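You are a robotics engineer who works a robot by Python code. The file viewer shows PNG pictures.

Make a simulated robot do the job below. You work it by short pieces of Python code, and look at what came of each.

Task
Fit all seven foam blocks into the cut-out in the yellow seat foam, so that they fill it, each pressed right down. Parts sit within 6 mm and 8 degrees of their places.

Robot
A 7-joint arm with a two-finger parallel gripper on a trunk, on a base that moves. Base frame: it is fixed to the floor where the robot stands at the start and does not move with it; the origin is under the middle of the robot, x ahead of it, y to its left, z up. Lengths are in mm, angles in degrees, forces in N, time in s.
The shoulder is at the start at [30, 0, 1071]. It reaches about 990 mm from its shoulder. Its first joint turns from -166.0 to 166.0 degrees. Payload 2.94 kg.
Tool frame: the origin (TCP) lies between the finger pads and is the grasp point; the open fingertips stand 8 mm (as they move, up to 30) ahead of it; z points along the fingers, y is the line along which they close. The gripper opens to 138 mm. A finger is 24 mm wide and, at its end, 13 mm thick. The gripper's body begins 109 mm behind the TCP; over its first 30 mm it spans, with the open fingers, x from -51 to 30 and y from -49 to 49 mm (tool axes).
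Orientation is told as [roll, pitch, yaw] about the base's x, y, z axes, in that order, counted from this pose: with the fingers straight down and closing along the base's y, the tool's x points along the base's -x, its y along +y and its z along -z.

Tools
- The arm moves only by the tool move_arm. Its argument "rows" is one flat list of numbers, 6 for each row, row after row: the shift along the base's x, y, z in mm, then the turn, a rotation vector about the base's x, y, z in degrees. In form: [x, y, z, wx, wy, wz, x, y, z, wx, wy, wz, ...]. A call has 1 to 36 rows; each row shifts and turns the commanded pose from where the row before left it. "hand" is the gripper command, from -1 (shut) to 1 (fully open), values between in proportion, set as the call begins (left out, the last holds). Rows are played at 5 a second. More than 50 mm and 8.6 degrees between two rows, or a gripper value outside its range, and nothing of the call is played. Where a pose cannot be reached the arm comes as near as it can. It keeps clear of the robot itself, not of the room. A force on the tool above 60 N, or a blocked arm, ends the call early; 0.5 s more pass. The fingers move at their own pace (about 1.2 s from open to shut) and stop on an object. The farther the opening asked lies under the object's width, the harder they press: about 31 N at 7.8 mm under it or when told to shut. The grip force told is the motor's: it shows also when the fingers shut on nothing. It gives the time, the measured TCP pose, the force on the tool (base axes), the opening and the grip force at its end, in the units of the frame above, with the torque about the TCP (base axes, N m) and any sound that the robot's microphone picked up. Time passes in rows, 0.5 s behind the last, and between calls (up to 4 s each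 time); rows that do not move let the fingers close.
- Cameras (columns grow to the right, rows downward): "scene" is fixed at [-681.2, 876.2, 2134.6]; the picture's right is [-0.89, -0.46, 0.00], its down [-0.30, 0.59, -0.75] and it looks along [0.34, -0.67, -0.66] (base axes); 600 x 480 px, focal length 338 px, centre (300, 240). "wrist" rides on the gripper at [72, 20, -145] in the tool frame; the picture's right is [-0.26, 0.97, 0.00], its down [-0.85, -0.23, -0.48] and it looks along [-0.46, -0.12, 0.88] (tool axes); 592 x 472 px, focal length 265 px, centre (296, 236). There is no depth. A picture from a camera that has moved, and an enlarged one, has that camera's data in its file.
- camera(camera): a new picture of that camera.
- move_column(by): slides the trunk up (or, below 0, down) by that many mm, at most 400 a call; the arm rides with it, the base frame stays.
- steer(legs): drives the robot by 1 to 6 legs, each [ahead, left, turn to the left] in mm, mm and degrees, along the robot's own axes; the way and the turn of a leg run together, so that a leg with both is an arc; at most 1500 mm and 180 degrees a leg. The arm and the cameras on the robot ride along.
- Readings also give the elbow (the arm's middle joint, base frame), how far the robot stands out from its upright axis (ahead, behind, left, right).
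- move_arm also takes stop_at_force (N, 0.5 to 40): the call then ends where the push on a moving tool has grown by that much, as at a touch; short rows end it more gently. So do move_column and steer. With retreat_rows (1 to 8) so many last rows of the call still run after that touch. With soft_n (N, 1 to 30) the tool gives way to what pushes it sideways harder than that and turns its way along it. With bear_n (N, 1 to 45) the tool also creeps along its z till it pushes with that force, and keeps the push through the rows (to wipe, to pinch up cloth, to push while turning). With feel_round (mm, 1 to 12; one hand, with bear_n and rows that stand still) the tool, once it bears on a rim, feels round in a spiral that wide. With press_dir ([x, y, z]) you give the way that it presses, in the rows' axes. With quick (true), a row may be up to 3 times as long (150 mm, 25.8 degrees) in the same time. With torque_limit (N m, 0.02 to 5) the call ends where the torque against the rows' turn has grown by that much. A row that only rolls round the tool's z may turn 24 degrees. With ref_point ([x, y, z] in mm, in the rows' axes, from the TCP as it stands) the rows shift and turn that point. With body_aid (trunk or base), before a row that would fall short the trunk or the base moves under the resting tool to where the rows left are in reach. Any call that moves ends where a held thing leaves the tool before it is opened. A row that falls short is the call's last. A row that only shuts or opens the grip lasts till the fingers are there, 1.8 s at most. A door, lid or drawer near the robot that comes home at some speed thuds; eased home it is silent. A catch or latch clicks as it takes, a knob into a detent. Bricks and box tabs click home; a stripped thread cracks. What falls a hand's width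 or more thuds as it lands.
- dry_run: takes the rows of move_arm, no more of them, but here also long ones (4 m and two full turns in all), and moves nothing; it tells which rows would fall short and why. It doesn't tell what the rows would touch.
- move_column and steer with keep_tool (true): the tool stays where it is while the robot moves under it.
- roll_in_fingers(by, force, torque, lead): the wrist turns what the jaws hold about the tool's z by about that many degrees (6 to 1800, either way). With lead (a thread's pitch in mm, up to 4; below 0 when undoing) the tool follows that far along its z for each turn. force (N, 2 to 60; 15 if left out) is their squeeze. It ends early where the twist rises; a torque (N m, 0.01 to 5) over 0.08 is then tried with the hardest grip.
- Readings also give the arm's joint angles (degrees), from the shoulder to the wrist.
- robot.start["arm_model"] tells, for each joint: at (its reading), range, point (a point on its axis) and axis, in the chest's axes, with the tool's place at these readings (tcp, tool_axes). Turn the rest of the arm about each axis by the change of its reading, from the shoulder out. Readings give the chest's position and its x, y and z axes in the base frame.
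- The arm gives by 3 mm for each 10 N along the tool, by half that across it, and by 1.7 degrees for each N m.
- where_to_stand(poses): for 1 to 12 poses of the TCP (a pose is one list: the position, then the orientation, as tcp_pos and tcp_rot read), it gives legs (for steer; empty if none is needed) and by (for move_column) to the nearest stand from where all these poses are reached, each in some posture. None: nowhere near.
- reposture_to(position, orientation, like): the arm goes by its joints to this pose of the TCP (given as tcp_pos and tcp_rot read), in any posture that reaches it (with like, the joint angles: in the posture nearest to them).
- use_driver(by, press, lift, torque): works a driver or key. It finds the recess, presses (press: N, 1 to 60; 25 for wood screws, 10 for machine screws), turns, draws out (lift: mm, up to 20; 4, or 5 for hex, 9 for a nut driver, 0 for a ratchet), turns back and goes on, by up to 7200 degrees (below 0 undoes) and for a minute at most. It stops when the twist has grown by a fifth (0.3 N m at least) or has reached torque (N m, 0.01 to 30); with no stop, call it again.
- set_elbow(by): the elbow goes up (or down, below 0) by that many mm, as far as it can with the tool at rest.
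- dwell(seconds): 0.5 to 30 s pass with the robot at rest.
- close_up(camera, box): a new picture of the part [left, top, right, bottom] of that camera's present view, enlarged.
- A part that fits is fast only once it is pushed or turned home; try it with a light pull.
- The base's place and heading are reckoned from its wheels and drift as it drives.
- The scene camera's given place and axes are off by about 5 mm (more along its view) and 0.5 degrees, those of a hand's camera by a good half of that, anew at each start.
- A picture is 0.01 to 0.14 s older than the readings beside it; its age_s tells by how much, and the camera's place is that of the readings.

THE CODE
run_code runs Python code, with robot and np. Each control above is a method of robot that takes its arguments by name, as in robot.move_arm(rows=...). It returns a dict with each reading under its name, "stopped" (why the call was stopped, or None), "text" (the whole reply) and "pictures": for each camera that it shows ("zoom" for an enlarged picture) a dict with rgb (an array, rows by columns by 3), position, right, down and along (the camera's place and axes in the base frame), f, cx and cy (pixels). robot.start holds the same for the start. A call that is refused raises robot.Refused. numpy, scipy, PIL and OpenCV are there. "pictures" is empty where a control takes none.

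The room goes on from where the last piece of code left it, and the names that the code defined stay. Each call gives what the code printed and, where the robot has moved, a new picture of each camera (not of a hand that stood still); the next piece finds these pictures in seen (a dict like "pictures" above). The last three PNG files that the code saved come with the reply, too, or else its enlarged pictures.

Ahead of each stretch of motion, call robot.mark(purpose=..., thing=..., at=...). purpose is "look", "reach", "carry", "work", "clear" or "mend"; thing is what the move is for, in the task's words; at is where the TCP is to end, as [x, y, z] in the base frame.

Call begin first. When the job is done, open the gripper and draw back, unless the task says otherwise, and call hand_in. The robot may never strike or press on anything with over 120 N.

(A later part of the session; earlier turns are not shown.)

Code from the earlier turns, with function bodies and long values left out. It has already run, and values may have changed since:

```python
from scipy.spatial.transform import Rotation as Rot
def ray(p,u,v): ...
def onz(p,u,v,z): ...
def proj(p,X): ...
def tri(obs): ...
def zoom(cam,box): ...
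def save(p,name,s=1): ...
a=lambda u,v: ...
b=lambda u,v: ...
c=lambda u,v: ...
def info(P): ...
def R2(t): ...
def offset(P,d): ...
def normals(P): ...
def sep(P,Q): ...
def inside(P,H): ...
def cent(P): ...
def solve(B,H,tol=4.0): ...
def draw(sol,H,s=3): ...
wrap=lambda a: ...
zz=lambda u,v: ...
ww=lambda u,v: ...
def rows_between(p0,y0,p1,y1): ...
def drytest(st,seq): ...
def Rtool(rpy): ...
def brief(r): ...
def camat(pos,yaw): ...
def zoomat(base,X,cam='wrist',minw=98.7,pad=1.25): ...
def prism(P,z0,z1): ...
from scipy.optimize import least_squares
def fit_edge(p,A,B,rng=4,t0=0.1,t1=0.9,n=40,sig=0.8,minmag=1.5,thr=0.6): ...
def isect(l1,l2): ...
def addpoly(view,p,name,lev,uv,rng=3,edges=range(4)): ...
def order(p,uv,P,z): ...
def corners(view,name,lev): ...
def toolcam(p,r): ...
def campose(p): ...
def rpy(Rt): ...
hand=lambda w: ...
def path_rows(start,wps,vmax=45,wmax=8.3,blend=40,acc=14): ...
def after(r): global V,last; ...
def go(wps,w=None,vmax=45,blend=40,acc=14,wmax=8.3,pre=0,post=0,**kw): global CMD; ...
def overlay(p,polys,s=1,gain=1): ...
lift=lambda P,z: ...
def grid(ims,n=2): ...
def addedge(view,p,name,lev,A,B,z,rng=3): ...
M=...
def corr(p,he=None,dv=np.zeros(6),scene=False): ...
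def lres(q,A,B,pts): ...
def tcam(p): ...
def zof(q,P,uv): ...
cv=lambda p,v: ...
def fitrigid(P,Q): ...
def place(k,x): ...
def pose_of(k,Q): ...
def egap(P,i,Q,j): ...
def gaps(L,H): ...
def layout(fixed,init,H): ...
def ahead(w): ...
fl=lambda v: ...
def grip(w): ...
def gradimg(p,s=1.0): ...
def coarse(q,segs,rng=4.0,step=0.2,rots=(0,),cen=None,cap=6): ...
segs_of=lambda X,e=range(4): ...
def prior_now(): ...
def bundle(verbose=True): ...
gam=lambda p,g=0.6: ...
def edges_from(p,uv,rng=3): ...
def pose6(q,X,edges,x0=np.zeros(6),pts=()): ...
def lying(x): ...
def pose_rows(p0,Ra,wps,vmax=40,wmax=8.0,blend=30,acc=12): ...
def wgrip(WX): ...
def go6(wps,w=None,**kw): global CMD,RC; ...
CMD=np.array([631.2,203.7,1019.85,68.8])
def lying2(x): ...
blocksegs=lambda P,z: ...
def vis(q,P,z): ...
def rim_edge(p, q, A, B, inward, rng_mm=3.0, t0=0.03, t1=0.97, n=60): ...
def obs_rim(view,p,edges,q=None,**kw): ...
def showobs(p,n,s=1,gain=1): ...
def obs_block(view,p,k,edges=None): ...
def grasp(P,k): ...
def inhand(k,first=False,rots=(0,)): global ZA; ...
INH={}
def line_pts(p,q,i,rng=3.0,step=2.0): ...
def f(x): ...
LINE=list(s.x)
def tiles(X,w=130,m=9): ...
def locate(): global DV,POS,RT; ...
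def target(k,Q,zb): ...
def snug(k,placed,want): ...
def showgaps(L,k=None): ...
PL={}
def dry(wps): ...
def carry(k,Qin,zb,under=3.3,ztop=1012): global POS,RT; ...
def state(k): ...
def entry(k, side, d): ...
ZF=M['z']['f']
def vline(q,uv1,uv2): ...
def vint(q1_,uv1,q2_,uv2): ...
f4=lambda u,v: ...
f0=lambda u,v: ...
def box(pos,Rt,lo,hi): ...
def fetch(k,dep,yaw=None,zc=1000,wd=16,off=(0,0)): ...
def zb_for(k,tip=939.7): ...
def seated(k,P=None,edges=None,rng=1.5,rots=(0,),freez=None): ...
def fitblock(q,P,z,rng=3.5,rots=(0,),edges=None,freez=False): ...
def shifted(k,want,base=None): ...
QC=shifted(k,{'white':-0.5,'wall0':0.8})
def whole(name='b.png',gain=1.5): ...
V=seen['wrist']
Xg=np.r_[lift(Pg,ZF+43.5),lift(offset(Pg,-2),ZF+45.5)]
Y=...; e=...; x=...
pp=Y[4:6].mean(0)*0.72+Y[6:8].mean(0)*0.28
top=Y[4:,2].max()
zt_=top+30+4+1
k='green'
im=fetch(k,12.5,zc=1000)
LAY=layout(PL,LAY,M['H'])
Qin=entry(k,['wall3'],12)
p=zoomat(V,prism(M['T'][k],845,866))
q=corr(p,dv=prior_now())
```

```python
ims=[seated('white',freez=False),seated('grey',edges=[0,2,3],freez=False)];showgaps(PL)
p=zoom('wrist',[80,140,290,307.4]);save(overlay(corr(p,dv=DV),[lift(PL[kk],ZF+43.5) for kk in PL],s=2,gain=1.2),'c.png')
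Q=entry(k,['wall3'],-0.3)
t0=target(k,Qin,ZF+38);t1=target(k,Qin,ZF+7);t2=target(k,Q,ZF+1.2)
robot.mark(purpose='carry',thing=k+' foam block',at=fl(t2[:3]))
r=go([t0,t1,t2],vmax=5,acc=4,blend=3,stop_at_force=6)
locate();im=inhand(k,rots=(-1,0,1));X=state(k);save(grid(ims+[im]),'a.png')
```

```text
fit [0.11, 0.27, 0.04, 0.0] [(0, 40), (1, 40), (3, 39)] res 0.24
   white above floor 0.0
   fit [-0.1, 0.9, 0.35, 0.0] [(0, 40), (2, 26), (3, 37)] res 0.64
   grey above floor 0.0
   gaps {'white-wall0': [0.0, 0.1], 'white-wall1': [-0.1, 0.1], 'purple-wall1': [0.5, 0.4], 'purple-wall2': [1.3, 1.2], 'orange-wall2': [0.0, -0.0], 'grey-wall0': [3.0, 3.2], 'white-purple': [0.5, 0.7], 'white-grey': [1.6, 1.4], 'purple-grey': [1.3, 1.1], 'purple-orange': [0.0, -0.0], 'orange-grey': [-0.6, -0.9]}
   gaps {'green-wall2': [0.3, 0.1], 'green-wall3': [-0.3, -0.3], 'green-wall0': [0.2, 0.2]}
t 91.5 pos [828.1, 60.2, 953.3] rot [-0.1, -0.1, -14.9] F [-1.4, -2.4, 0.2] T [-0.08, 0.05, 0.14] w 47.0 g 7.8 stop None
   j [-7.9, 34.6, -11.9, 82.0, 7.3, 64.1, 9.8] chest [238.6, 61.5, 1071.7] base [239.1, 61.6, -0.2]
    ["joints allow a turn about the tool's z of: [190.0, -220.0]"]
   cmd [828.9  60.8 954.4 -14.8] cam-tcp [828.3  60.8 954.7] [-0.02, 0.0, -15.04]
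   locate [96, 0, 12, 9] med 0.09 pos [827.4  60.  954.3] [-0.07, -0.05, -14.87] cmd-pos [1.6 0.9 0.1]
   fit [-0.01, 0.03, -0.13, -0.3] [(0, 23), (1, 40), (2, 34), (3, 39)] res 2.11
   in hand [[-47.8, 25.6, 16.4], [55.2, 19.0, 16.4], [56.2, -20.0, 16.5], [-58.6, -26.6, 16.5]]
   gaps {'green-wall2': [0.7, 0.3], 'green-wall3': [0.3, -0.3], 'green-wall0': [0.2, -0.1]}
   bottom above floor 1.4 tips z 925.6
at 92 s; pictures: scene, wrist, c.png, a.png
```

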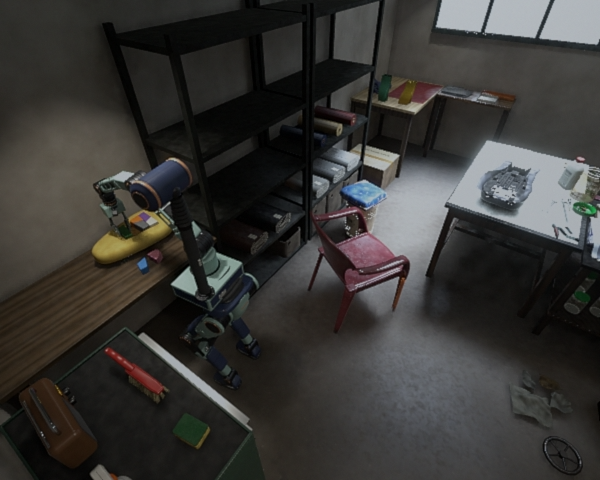

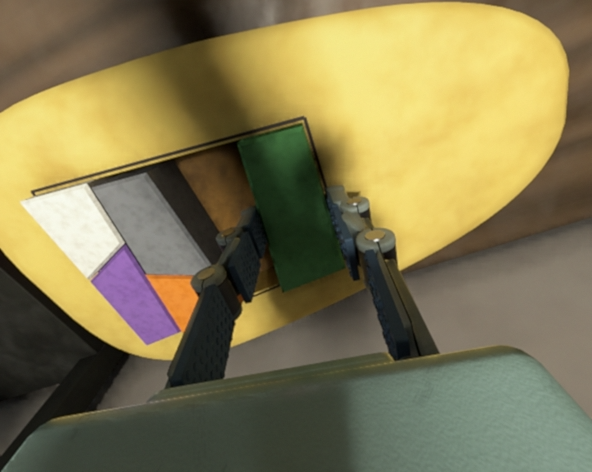

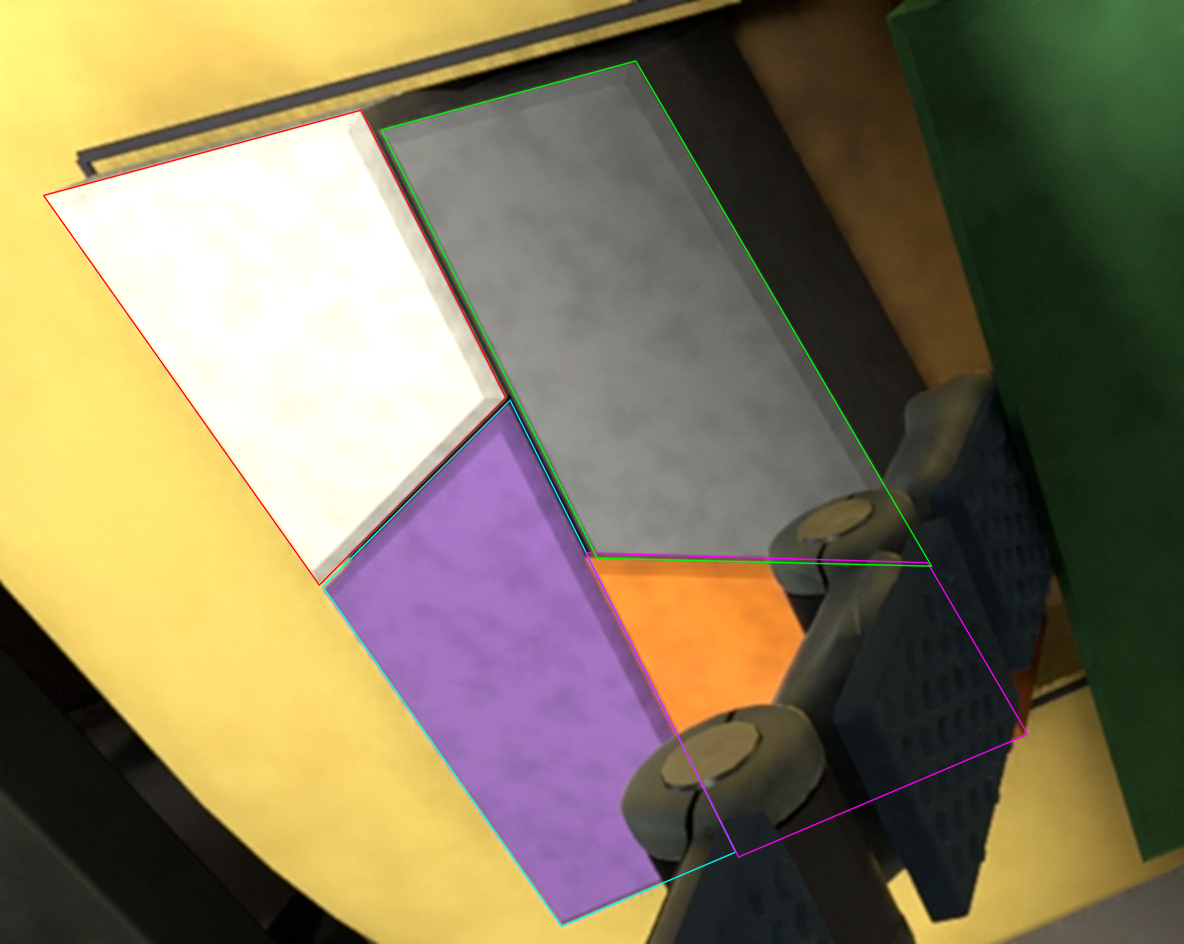

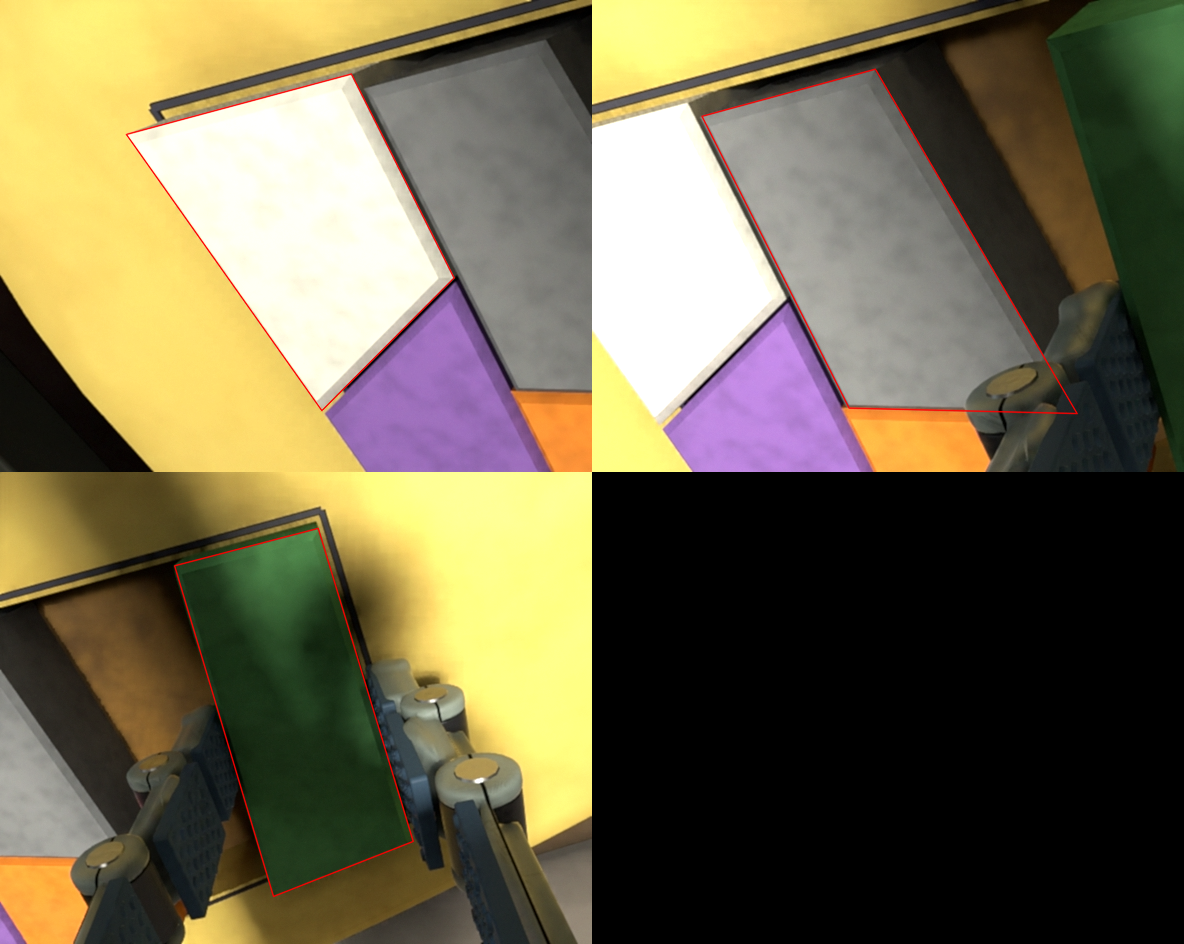

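```python
t=CMD+[-0.5,-0.4,-3.0,0.15]
robot.mark(purpose='work',thing=k+' foam block',at=fl(t[:3]))
r=go([t],vmax=3,acc=3)
robot.mark(purpose='clear',thing=k+' foam block',at=fl([*CMD[:2],1000]))
r=grip(57)
locate();im=seated(k,X[:,:2]);showgaps(PL,k)
LAY=layout(PL,LAY,M['H']);showgaps(LAY,'blue');showgaps(LAY,'pink')
k='blue';im2=fetch(k,11.0,zc=1000);save(grid([im,im2]),'a.png')
Qin=entry(k,['wall2'],11)
```

```text
t 92.3 pos [828.1, 59.5, 953.0] rot [-0.2, -0.2, -14.7] F [0.9, -1.2, 1.1] T [-0.09, -0.02, 0.13] w 47.0 g 8.2 stop None
   j [-8.0, 34.7, -11.9, 82.3, 7.3, 63.7, 9.7] chest [238.7, 61.5, 1071.7] base [239.1, 61.6, -0.1]
    ["joints allow a turn about the tool's z of: [190.0, -220.0]"]
   cmd [828.4  60.4 951.4 -14.7] cam-tcp [828.2  60.2 953.4] [-0.12, -0.11, -14.78]
t 92.9 pos [827.5, 61.2, 951.6] rot [-0.2, -0.2, -14.7] F [-0.1, -0.7, 0.0] T [0.01, 0.0, -0.02] w 57.2 g 0.1 stop None
   j [-8.1, 34.6, -11.8, 82.5, 7.2, 63.5, 9.7] chest [238.7, 61.7, 1071.6] base [239.1, 61.6, -0.1]
    ['mean force: [0.78, -1.14, 0.97]', "joints allow a turn about the tool's z of: [190.0, -220.0]"]
   cmd [828.4  60.4 951.4 -14.7] cam-tcp [826.8  61.6 952.5] [-0.19, -0.12, -14.72]
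   locate [99, 0, 18, 46] med 0.14 pos [827.2  61.8 951.4] [-0.25, -0.16, -14.63] cmd-pos [ 1.2 -1.4 -0.1]
   fit [0.04, 0.18, 0.51, -0.76] [(0, 29), (1, 39), (2, 36), (3, 39)] res 1.95
   green above floor -0.8
   gaps {'green-wall2': [0.3, 0.4], 'green-wall3': [-0.3, -0.1], 'green-wall0': [0.0, 0.0]}
   gaps {'blue-wall2': [1.1, 0.8], 'orange-blue': [2.3, 2.6], 'grey-blue': [2.3, 2.4], 'pink-blue': [0.7, 0.9], 'blue-green': [1.5, 0.9]}
   gaps {'pink-wall0': [0.9, 0.7], 'grey-pink': [0.9, 1.2], 'pink-blue': [0.7, 0.9], 'pink-green': [2.3, 2.2]}
(array([616. , 158.3]), np.float64(150.47050852086954), np.float64(42.91393778210035)) 883.9498998092879 every row is in reach
t 98.7 pos [616.8, 158.6, 885.0] rot [0.0, -0.4, 150.7] F [0.2, -0.2, -0.3] T [0.0, 0.03, 0.02] w 57.2 g 0.1 stop None
   j [0.2, 14.7, 17.3, 128.1, -6.7, 38.3, -128.9] chest [238.8, 61.7, 1071.7] base [239.1, 61.6, -0.1]
    ["joints allow a turn about the tool's z of: [360.0, -100.0]"]
   cmd [616.  158.3 883.9 150.5] cam-tcp [615.6 157.  884.6] [0.23, -0.28, 150.54]
   fit [0.17, 0.9, 0.05, -0.14] [(0, 40), (1, 40), (2, 40), (3, 40)] res 0.65
   grasp now (array([616.2, 159.2]), np.float64(150.51641357683496), np.float64(42.91393778210045))
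   gaps {'blue-wall2': [11.1, 10.8], 'orange-blue': [2.7, 2.9], 'grey-blue': [2.6, 2.8], 'blue-green': [3.0, 2.5]}
at 99 s; pictures: scene, wrist, a.png
```

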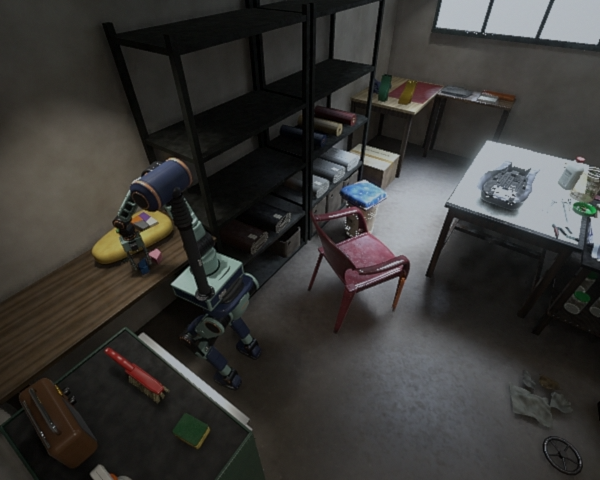

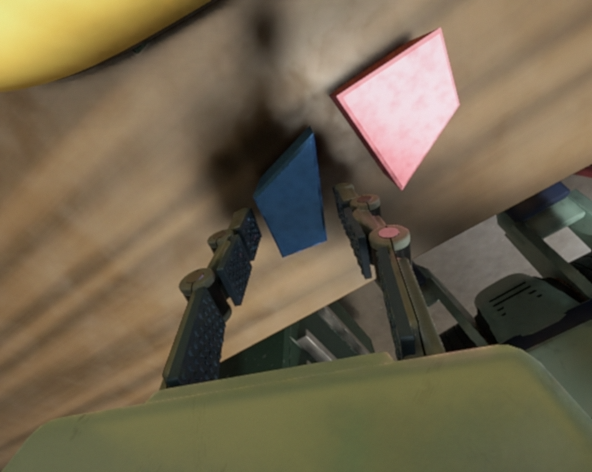

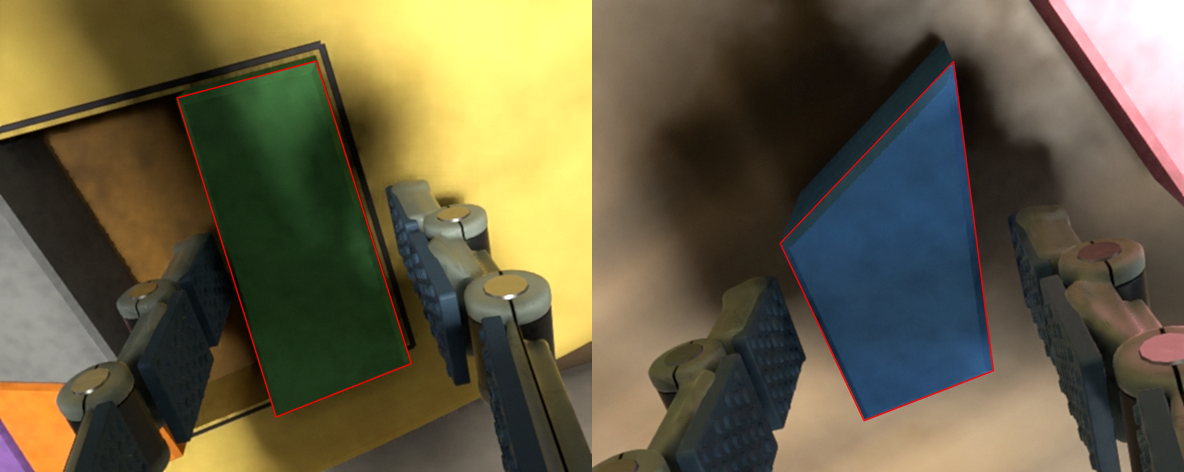

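```python
_grip=grip
def grip(w,dz=0.):
    r=robot.move_arm(rows=[0.,0.,float(dz),0.,0.,0.]+([0.]*6 if dz else []),hand=hand(w));CMD[2]+=dz;after(r);return r
def carry(k,Qin,zb,under=3.3,ztop=1012,dz=0.):
    g=grasp(M['T'][k],k);r=grip(g[2]-under,dz);ims=[inhand(k,True,rots=(-4,-2,0,2,4))]
    if not 4.5<r['grip_force']<14: save(ims[0],'a.png');raise RuntimeError('grip force')
    X=INH[k]@Rtool([0,0,CMD[3]]).T;th=fitrigid(X[:,:2],Qin);p=Qin.mean(0)-R2(th)@X[:,:2].mean(0);y=wrap(CMD[3]+np.degrees(th))
    z=zb+44+INH[k][:,2].mean()+0.7
    robot.mark(purpose='carry',thing=k+' foam block',at=fl([*p,z]))
    r=go([[*CMD[:2],ztop,CMD[3]],[*p,max(ztop,z+14),y],[*p,z,y]],blend=50,vmax=32,acc=9)
    if r['stopped']: return
    locate();ims.append(inhand(k,rots=(-1,0,1)));state(k);save(grid(ims),'a.png')
carry(k,Qin,944,dz=-1.5)
```

```text
t 99.2 pos [616.1, 158.1, 882.6] rot [-0.3, -0.1, 150.7] F [0.1, -0.6, -0.2] T [0.02, -0.02, 0.01] w 42.9 g 7.6 stop None
   j [0.3, 14.7, 17.3, 128.6, -6.7, 37.3, -129.0] chest [238.7, 61.7, 1071.7] base [239.1, 61.6, -0.1]
    ["joints allow a turn about the tool's z of: [360.0, -100.0]"]
   cmd [616.  158.3 882.4 150.5] cam-tcp [615.7 155.6 883. ] [-0.23, -0.04, 150.55]
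   fit [-0.2, -1.19, -0.2, 0.24] [(0, 40), (1, 38), (2, 40), (3, 28)] res 0.73
   in hand [[-29.9, -18.2, 19.1], [-24.1, 17.5, 19.0], [49.6, 24.7, 18.9], [21.8, -22.9, 19.1]]
t 104.8 pos [839.2, 7.4, 1005.8] rot [-0.1, 0.2, -12.5] F [0.4, -0.9, 0.5] T [0.01, 0.01, 0.0] w 42.9 g 8.1 stop None
   j [-1.4, 34.2, -10.6, 73.5, 6.1, 73.0, 3.3] chest [238.8, 61.6, 1070.9] base [239.1, 61.6, -0.1]
    ["joints allow a turn about the tool's z of: [190.0, -190.0]"]
   cmd [ 839.8    8.2 1007.7  -12.5] cam-tcp [ 838.8    8.7 1008.2] [-0.05, 0.09, -12.62]
   locate [87, 0, 0, 0] med 0.08 pos [ 838.6    8.2 1007.3] [-0.07, 0.16, -12.47] cmd-pos [ 1.2 -0.1  0.4]
   fit [0.17, -0.05, 0.1, -0.32] [(0, 40), (1, 37), (2, 33), (3, 27)] res 0.48
   in hand [[-30.1, -18.1, 19.3], [-24.2, 17.5, 19.3], [49.5, 24.6, 19.4], [21.6, -22.9, 19.4]]
   gaps {'blue-wall2': [12.2, 12.0], 'orange-blue': [2.6, 2.8], 'grey-blue': [2.5, 2.7], 'blue-green': [3.3, 2.9]}
   bottom above floor 51.5 tips z 978.2
at 105 s; pictures: scene, wrist, a.png
```

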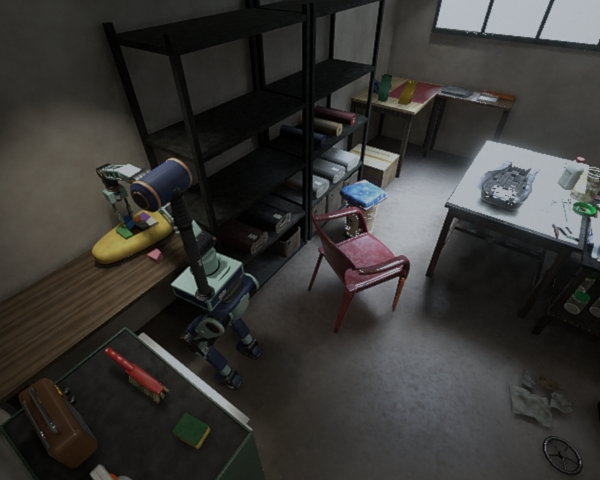

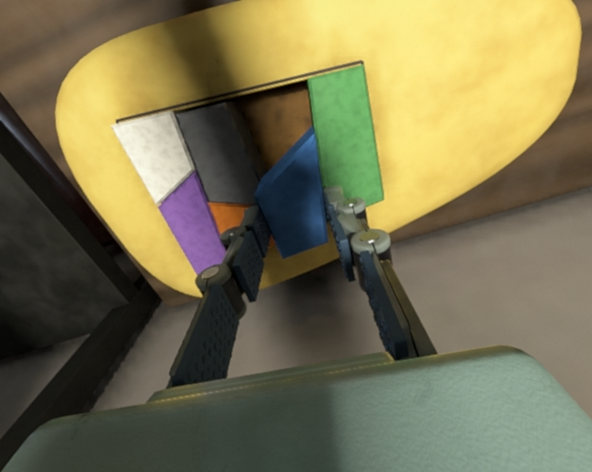

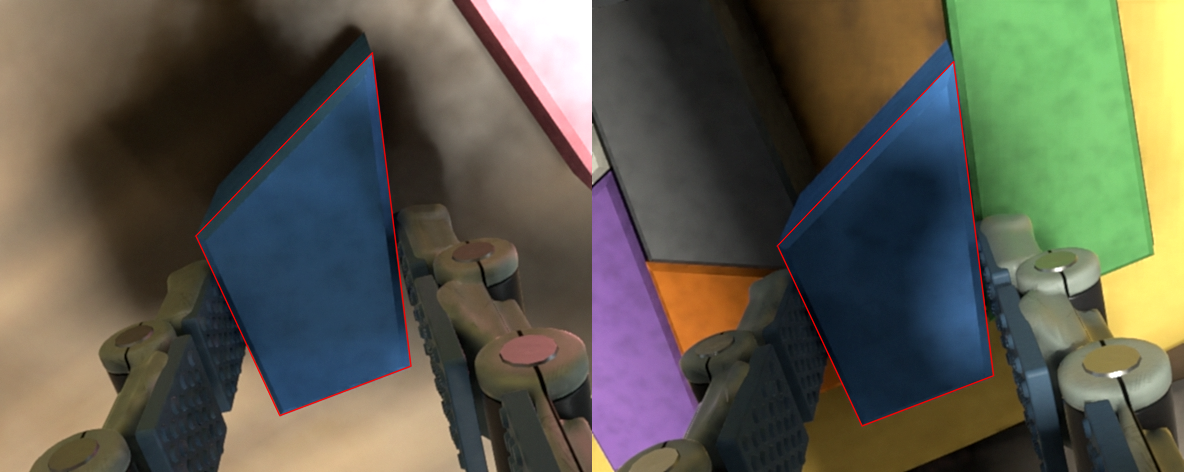

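```python
def locate2(marks=('white','green')):
    global DV,POS,RT
    X=lift(offset(M['H'],LINE[0]),M['z']['r']+LINE[1]);pri=prior_now()
    ps=tiles(np.linspace(X[0],X[1],40));D=[(p,0,line_pts(p,corr(p,dv=pri),0)) for p in ps];D=[d for d in D if len(d[2])>=3];E=[]
    for kk in marks:
        p=zoomat(V,prism(offset(PL[kk],2),ZF+40,ZF+46));q=corr(p,dv=pri);Y=fitblock(q,PL[kk],ZF+43.5,rng=2.5,freez=True);uv=proj(q,Y);Y0=lift(PL[kk],ZF+43.5)
        for i in vis(q,PL[kk],ZF+43.5):
            f=fit_edge(p,uv[i],uv[(i+1)%4],2.5,minmag=0.7)
            if f and f[1]>=15: E.append((p,Y0[i],Y0[(i+1)%4],f[0]))
    f=lambda x:np.concatenate([lres(corr(p,dv=x),X[i],X[(i+1)%4],pt)/2 for p,i,pt in D]+[lres(corr(p,dv=x),A,B,pt)/0.6 for p,A,B,pt in E]+[(x-pri)/[1,1,1,.1,.1,.15]])
    s=least_squares(f,pri+1e-3,loss='soft_l1');DV=s.x
    pos,Rt=campose(V);POS=pos+DV[:3];RT=Rot.from_rotvec(DV[3:],degrees=True).as_matrix()@Rt
    print('   locate2',len(E),'edge res',np.abs(s.fun[-6-2*len(E):-6]).max().round(1),'pos',POS,rpy(RT).round(2).tolist(),'cmd-pos',CMD[:3]-POS)
locate2();X=state(k)
G=gaps({**PL,k:X[:,:2]},M['H']);assert min(v.min() for kk,v in G.items() if k in kk)>1.5
Q=entry(k,['wall2'],-0.2);zb=zb_for(k,939.6)
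t1=target(k,Qin,zb+4);t2=target(k,Q,zb)
robot.mark(purpose='carry',thing=k+' foam block',at=fl(t2[:3]))
r=go([t1,t2],vmax=5,acc=4,blend=3,stop_at_force=6)
locate2();im=inhand(k,rots=(-1,0,1));X=state(k);save(im,'a.png')
```

```text
fit [0.32, -0.94, 0.03, -1.14] [(0, 40), (1, 40), (2, 36), (3, 40)] res 1.01
   fit [-0.31, -0.65, -0.39, 1.05] [(0, 40), (1, 40), (2, 36), (3, 20)] res 1.64
   locate2 8 edge res 5.5 pos [ 838.8    8.9 1007.7] [-0.13, 0.18, -12.49] cmd-pos [ 1.  -0.7 -0. ]
   gaps {'blue-wall2': [12.0, 11.8], 'orange-blue': [3.3, 3.4], 'grey-blue': [3.1, 3.3], 'blue-green': [2.6, 2.2]}
   bottom above floor 52.0 tips z 978.7
   gaps {'blue-wall2': [-0.1, -0.4], 'orange-blue': [1.6, 1.9], 'grey-blue': [1.6, 1.7], 'blue-green': [2.0, 1.4]}
t 107.4 pos [850.2, 5.5, 969.2] rot [-0.1, 0.2, -12.4] F [-0.3, 0.6, -0.4] T [-0.02, 0.0, 0.03] w 42.9 g 7.6 stop None
   j [-0.8, 37.8, -10.2, 73.6, 6.6, 69.2, 2.7] chest [238.8, 61.7, 1070.9] base [239.1, 61.6, -0.1]
    ["joints allow a turn about the tool's z of: [190.0, -200.0]"]
   cmd [851.7   5.1 968.6 -12.6] cam-tcp [851.4   5.7 970.2] [0.03, 0.08, -12.59]
   fit [0.8, 0.81, -0.13, 0.59] [(0, 40), (1, 40), (3, 40)] res 0.15
   fit [0.95, 0.51, -0.16, -0.5] [(0, 40), (1, 40), (2, 35), (3, 22)] res 0.69
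   locate2 7 edge res 2.0 pos [850.2   5.  969.4] [0.0, 0.12, -12.38] cmd-pos [ 1.5  0.  -0.9]
   fit [-0.24, 0.16, -0.2, 0.47] [(0, 40), (1, 37), (2, 40), (3, 27)] res 0.31
   in hand [[-29.8, -18.2, 18.8], [-24.0, 17.5, 18.8], [49.6, 24.9, 18.9], [22.0, -22.7, 18.9]]
   gaps {'blue-wall2': [0.7, 0.4], 'orange-blue': [0.9, 1.2], 'grey-blue': [0.9, 1.1], 'blue-green': [2.7, 2.2]}
   bottom above floor 14.2 tips z 940.4
at 107 s; pictures: scene, wrist, a.png
```

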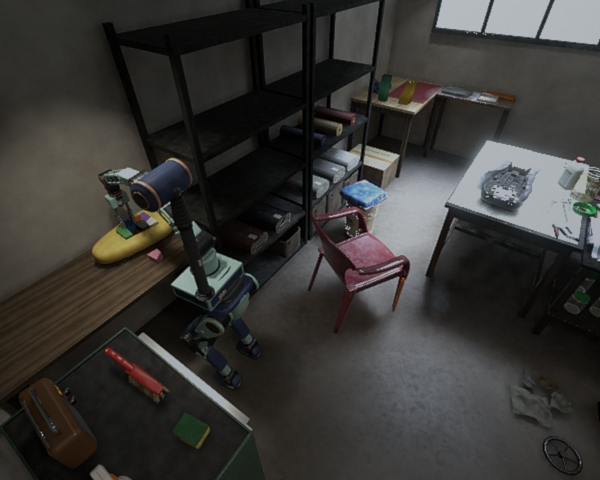

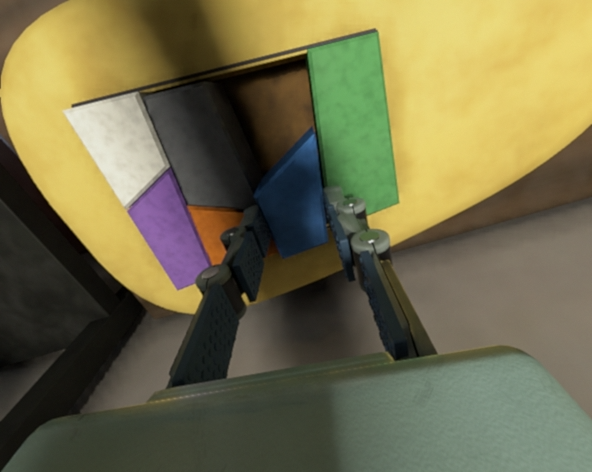

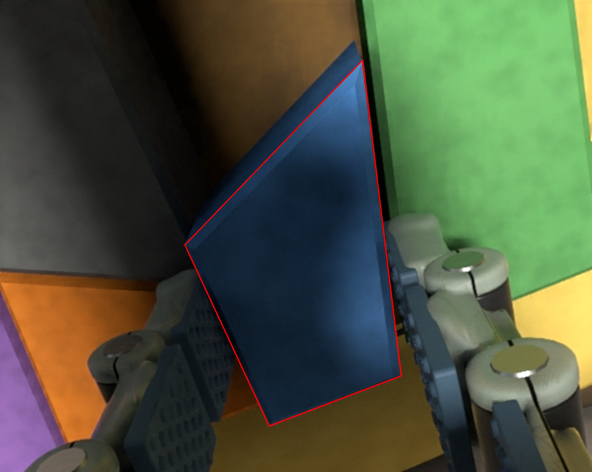

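```python
robot.mark(purpose='clear',thing=k+' foam block',at=fl([*CMD[:2],1000]))
r=grip(48)
locate2();im=seated(k,X[:,:2],rng=5,rots=(-3,-2,-1,0,1,2,3));showgaps(PL,k);save(im,'a.png',1.5);whole(gain=1.7)
LAY=layout(PL,LAY,M['H']);showgaps(LAY,'pink')
```

```text
t 107.9 pos [850.3, 5.6, 969.1] rot [-0.1, 0.2, -12.4] F [-0.6, 0.5, 0.6] T [0.0, 0.01, -0.01] w 48.0 g 0.1 stop None
   j [-0.8, 37.9, -10.2, 73.6, 6.6, 69.1, 2.7] chest [238.7, 61.7, 1070.9] base [239.1, 61.6, -0.1]
    ['mean force: [-0.1, 0.11, -0.2]', "joints allow a turn about the tool's z of: [190.0, -200.0]"]
   cmd [851.7   5.1 968.6 -12.6] cam-tcp [851.4   5.8 970.2] [0.03, 0.08, -12.59]
   fit [0.67, 0.76, -0.12, 0.58] [(0, 40), (1, 40), (3, 40)] res 0.15
   fit [0.86, 0.53, -0.12, -0.48] [(0, 40), (1, 40), (2, 40), (3, 19)] res 0.67
   locate2 7 edge res 1.4 pos [850.4   5.1 969.3] [0.01, 0.12, -12.38] cmd-pos [ 1.4 -0.  -0.8]
   fit [-4.06, -0.3, -0.27, 2.55] [(0, 31), (1, 40), (2, 40), (3, 24)] res 0.98
   blue above floor 2.6
   gaps {'blue-wall2': [4.8, 4.4], 'orange-blue': [0.0, 0.4], 'grey-blue': [0.1, 0.4], 'blue-green': [4.4, 3.5]}
   gaps {'pink-wall0': [-0.6, -1.0], 'grey-pink': [-0.7, -0.2], 'pink-blue': [-1.0, -0.7], 'pink-green': [4.1, 3.9]}
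at 108 s; pictures: scene, wrist, a.png, b.png
```

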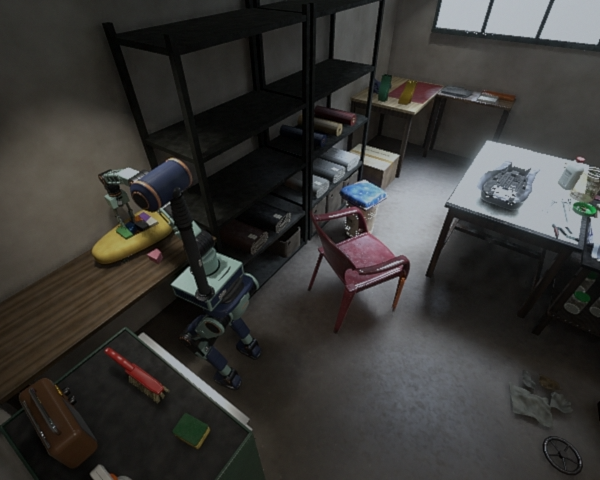

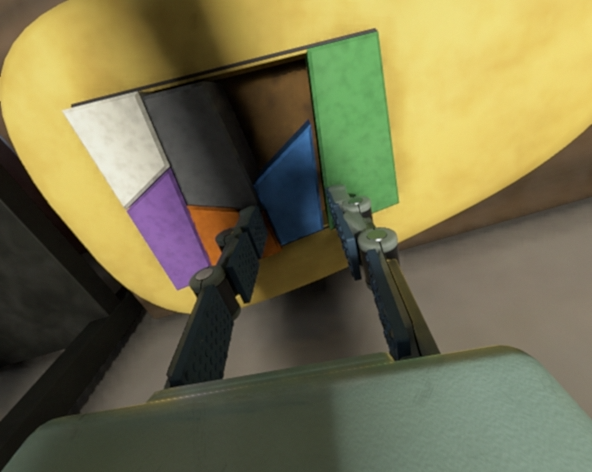

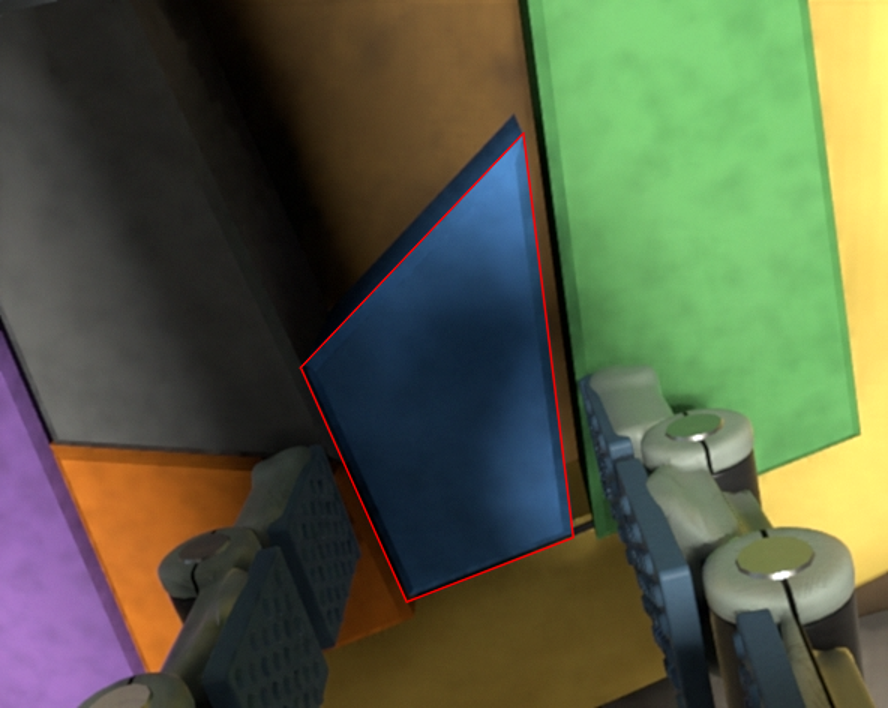

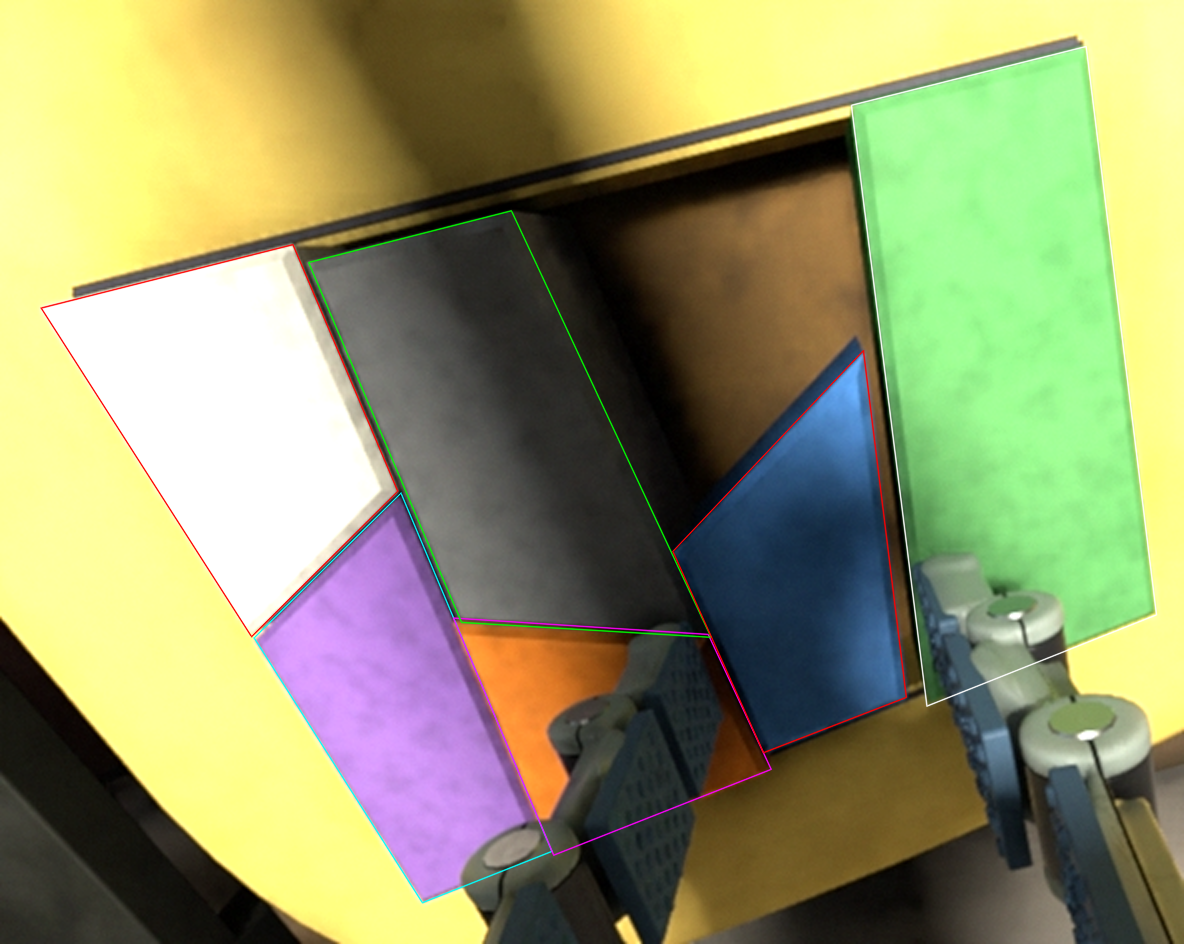

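```python
im=seated('blue',edges=[1,2,3],rots=(-1,0,1),rng=2);showgaps(PL,'blue')
BLUE_NOW=PL['blue'].copy()
PL['blue']=snug('blue',{kk:v for kk,v in PL.items() if kk!='blue'},{'wall2':0,'orange':0.8})
LAY=layout(PL,LAY,M['H']);showgaps(LAY,'pink');BLUE_HOME=PL['blue'].copy();PL['blue']=BLUE_NOW
k='pink';im2=fetch(k,11.5,zc=1005);save(grid([im,im2]),'a.png')
```

```text
fit [0.32, -0.37, -0.4, 0.0] [(1, 40), (2, 40), (3, 21)] res 2.15
   blue above floor 0.0
   gaps {'blue-wall2': [4.7, 4.0], 'orange-blue': [-0.5, 0.1], 'grey-blue': [-0.2, 0.2], 'blue-green': [4.8, 3.4]}
   gaps {'pink-wall0': [0.9, 0.8], 'grey-pink': [1.0, 1.2], 'pink-blue': [0.9, 0.7], 'pink-green': [2.3, 2.2]}
(array([624.3,  65.2]), np.float64(170.54914599115455), np.float64(56.43594040176261)) 882.1594247711116 every row is in reach
t 114.1 pos [623.6, 66.0, 883.4] rot [0.1, 0.1, 170.5] F [0.4, 0.0, -0.3] T [-0.03, 0.0, 0.01] w 71.9 g 0.1 stop None
   j [17.0, 14.0, 19.4, 129.5, -7.7, 37.6, -162.6] chest [238.7, 61.7, 1070.9] base [239.1, 61.6, -0.1]
    ["joints allow a turn about the tool's z of: [360.0, -10.0]"]
   cmd [624.3  65.2 882.2 170.5] cam-tcp [623.6  62.4 882.2] [0.3, 0.05, 170.44]
   fit [0.21, 0.21, 0.04, -1.21] [(0, 40), (1, 40), (2, 40), (3, 40)] res 0.35
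   grasp now (array([624.5,  65.4]), np.float64(170.59094996026693), np.float64(56.43594040176259))
at 114 s; pictures: scene, wrist, a.png
```

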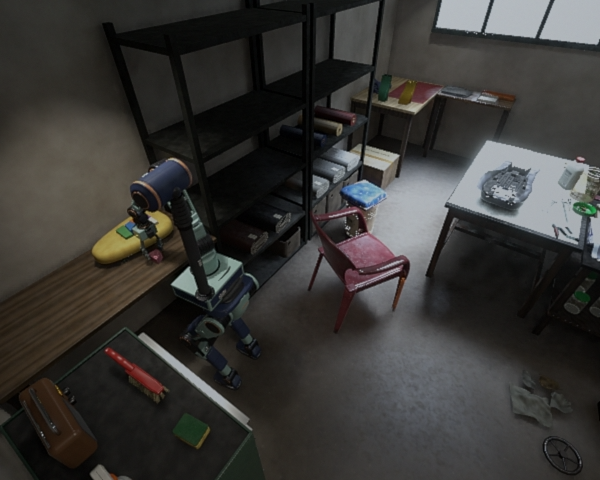

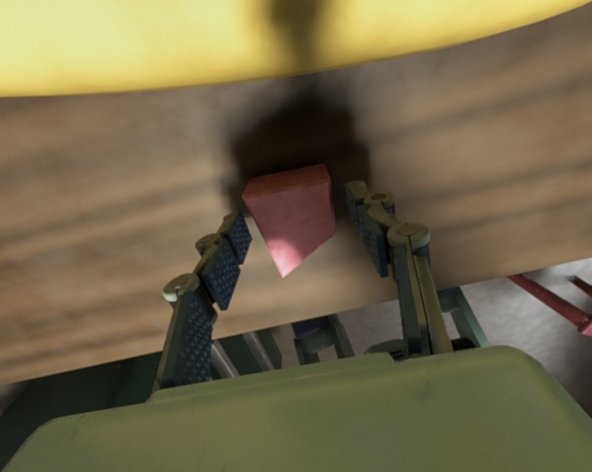

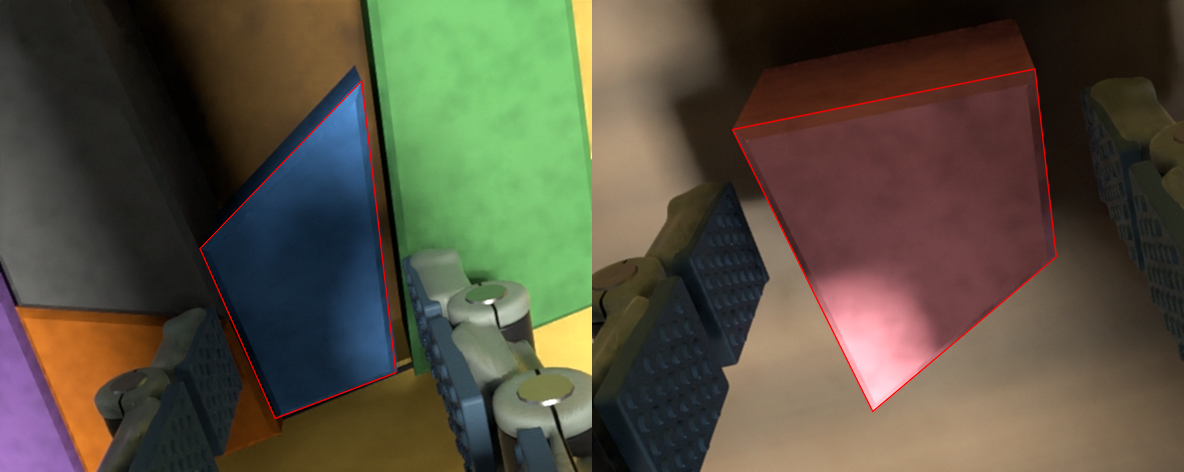

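```python
Qin=shifted(k,{'blue':2.2,'grey':1.9});carry(k,Qin,943,dz=-1.0)
locate2();X=state(k);whole(gain=1.5)
```

```text
gaps {'pink-wall0': [-5.2, -5.3], 'grey-pink': [1.8, 2.0], 'pink-blue': [1.8, 2.6], 'pink-green': [2.6, 2.5]}
t 114.7 pos [622.9, 64.5, 883.2] rot [0.1, 0.1, 170.5] F [-0.1, 0.9, 0.7] T [-0.01, 0.0, 0.0] w 55.8 g 7.2 stop None
   j [16.9, 14.1, 19.3, 129.5, -7.8, 37.4, -162.5] chest [238.7, 61.7, 1070.9] base [239.1, 61.6, -0.1]
    ["joints allow a turn about the tool's z of: [360.0, -60.0]"]
   cmd [624.3  65.2 881.2 170.5] cam-tcp [623.   64.  883.2] [0.19, -0.02, 170.32]
   fit [-0.73, -0.41, -0.31, -0.18] [(0, 40), (1, 25), (2, 40), (3, 35)] res 0.27
   in hand [[-47.6, -23.1, 19.2], [-19.5, 24.7, 19.3], [20.2, 28.5, 19.3], [23.8, -29.8, 19.1]]
t 120.7 pos [776.3, 19.3, 1007.1] rot [0.1, 0.0, -12.2] F [-0.5, -0.1, -0.1] T [0.0, -0.03, 0.0] w 55.8 g 7.2 stop None
   j [3.8, 23.5, -1.1, 90.0, 0.6, 66.5, 7.0] chest [238.7, 61.7, 1070.9] base [239.1, 61.6, -0.1]
    ["joints allow a turn about the tool's z of: [210.0, -220.0]"]
   cmd [ 775.9   21.8 1007.   -12.3] cam-tcp [ 775.8   20.6 1007.2] [0.16, 0.06, -12.22]
   locate [77, 0, 0, 0] med 0.07 pos [ 776.3   20.5 1007.1] [0.12, 0.02, -12.11] cmd-pos [-0.4  1.3 -0.2]
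   fit [0.0, 0.02, -0.12, 0.16] [(0, 40), (1, 40), (2, 39), (3, 36)] res 0.14
   in hand [[-47.5, -23.1, 19.0], [-19.6, 24.7, 19.1], [20.1, 28.6, 19.2], [23.9, -29.7, 19.0]]
   gaps {'pink-wall0': [-4.6, -4.5], 'grey-pink': [0.7, 0.8], 'pink-blue': [1.7, 2.7], 'pink-green': [3.6, 3.6]}
   bottom above floor 51.6 tips z 979.3
   fit [-0.12, 1.02, -0.12, -0.19] [(0, 39), (1, 40), (2, 30), (3, 28)] res 0.24
   fit [0.22, 1.12, -0.12, -0.88] [(0, 30), (1, 40), (2, 39), (3, 20)] res 1.16
   locate2 8 edge res 2.5 pos [ 775.9   19.5 1007.3] [0.14, -0.04, -12.13] cmd-pos [-0.   2.2 -0.3]
   gaps {'pink-wall0': [-4.6, -4.6], 'grey-pink': [-0.3, -0.1], 'pink-blue': [2.3, 3.3], 'pink-green': [4.6, 4.6]}
   bottom above floor 51.7 tips z 979.5
at 121 s; pictures: scene, wrist, a.png, b.png
```

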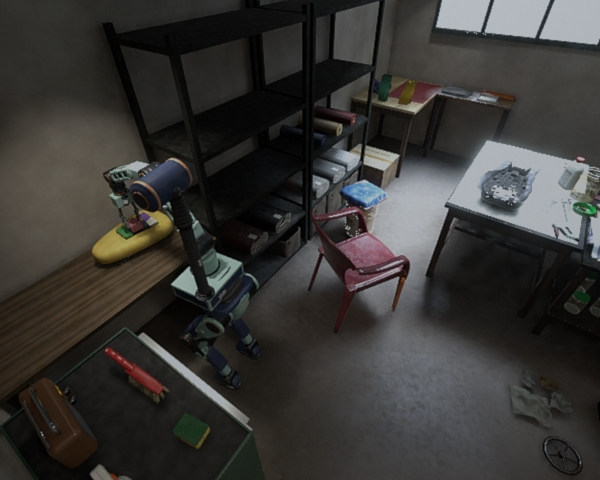

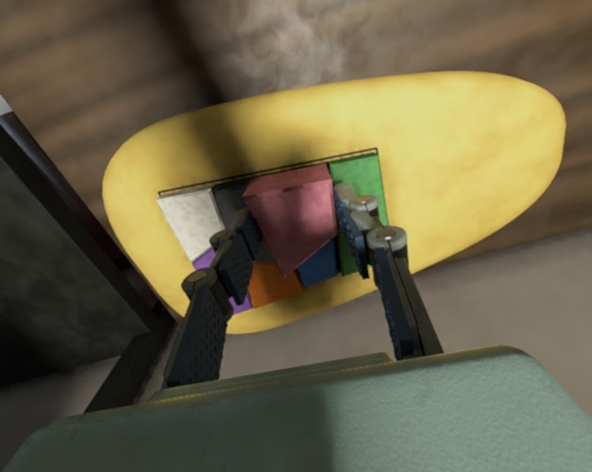

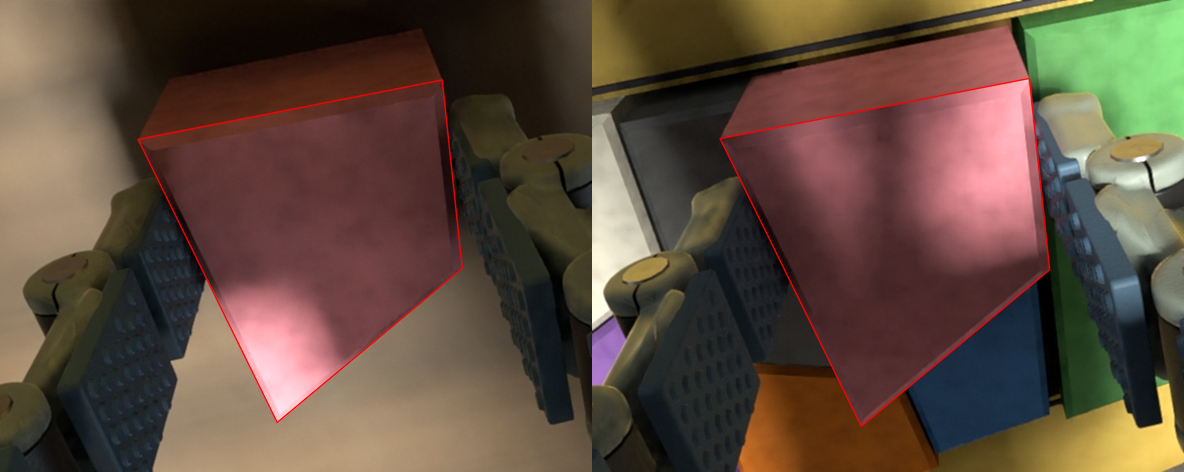

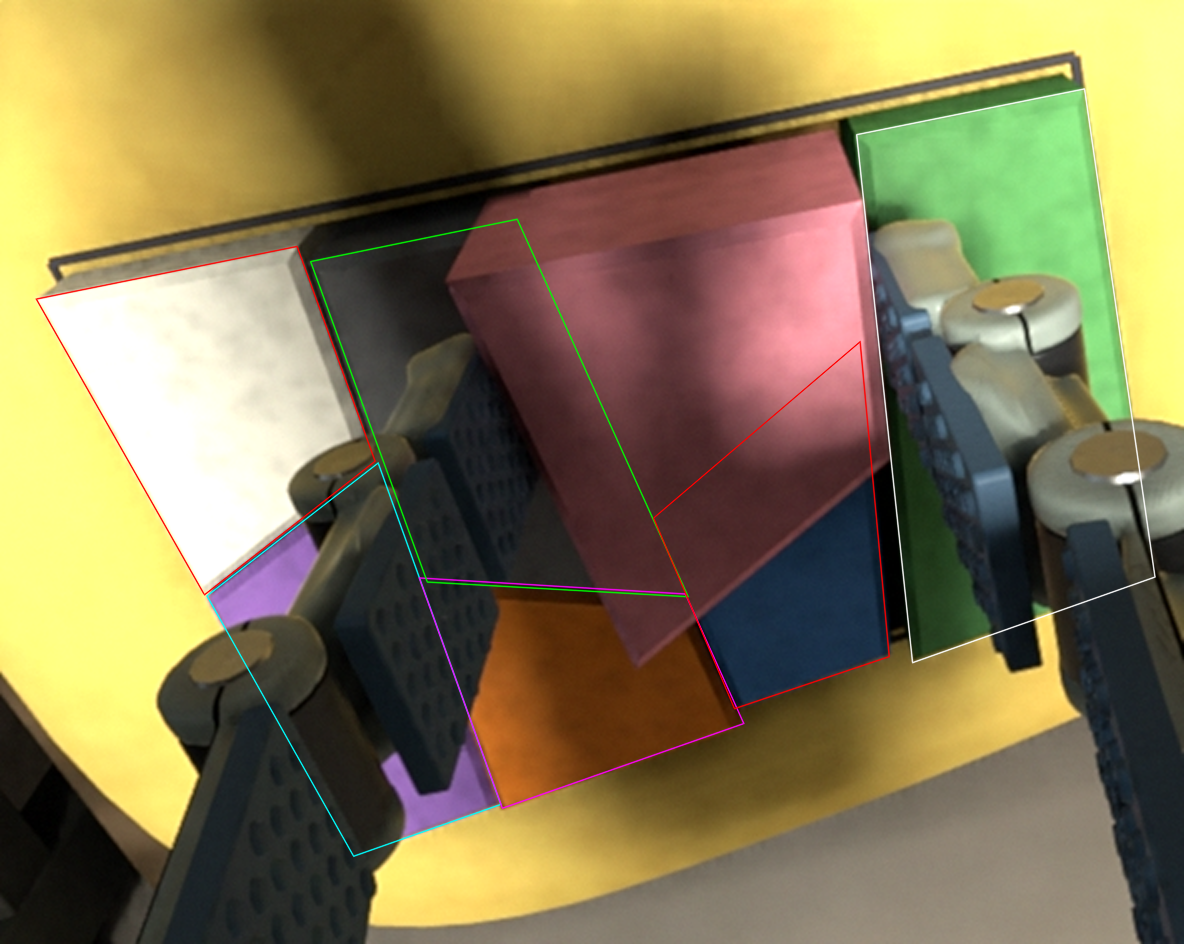

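```python
PL['blue']=BLUE_HOME
Q=shifted(k,{'wall0':1.6,'grey':1.0})
t0=target(k,Qin,ZF+46)+[0,-0.4,0,0];t1=target(k,Qin,ZF+35.5)+[0,-0.6,0,0];t2=target(k,Q,ZF+31.2)+[0,-0.6,0,0]
robot.mark(purpose='carry',thing=k+' foam block',at=fl(target(k,Q,zb_for(k))[:3]))
r=go([t0,t1,t2],vmax=3.5,acc=3,blend=2,stop_at_force=5)
locate2();im=inhand(k,rots=(-2,-1,0,1,2));X=state(k);save(im,'a.png');whole()
```

```text
gaps {'pink-wall0': [1.6, 1.6], 'grey-pink': [0.9, 1.1], 'pink-blue': [0.2, 0.1], 'pink-green': [2.2, 2.2]}
t 122.8 pos [783.4, 21.1, 988.3] rot [0.1, 0.0, -12.1] F [-0.5, 0.1, -0.3] T [-0.01, -0.01, 0.0] w 55.8 g 7.0 stop None
   j [3.8, 25.6, -1.1, 90.1, 0.6, 64.3, 7.0] chest [238.8, 61.7, 1070.9] base [239.1, 61.6, -0.1]
    ["joints allow a turn about the tool's z of: [210.0, -220.0]"]
   cmd [782.5  21.6 986.4 -12.4] cam-tcp [782.5  20.6 986.9] [0.14, 0.0, -12.08]
   fit [-0.5, 0.44, 0.01, -2.04] [(0, 40), (1, 40), (2, 35), (3, 37)] res 0.77
   fit [-0.47, 0.9, -0.15, -0.95] [(0, 29), (1, 40), (2, 16)] res 0.11
   locate2 7 edge res 1.8 pos [783.3  20.4 988.2] [-0.06, -0.03, -12.02] cmd-pos [-0.8  1.2 -1.8]
   fit [-0.03, 0.02, 0.04, 0.05] [(0, 40), (1, 40), (2, 39), (3, 37)] res 0.12
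   in hand [[-47.5, -23.1, 19.0], [-19.5, 24.7, 19.1], [20.1, 28.6, 19.1], [23.9, -29.7, 19.0]]
   gaps {'pink-wall0': [2.2, 2.3], 'grey-pink': [1.5, 1.4], 'pink-blue': [-0.8, -0.7], 'pink-green': [1.6, 1.7]}
   bottom above floor 32.7 tips z 960.4
at 123 s; pictures: scene, wrist, a.png, b.png
```

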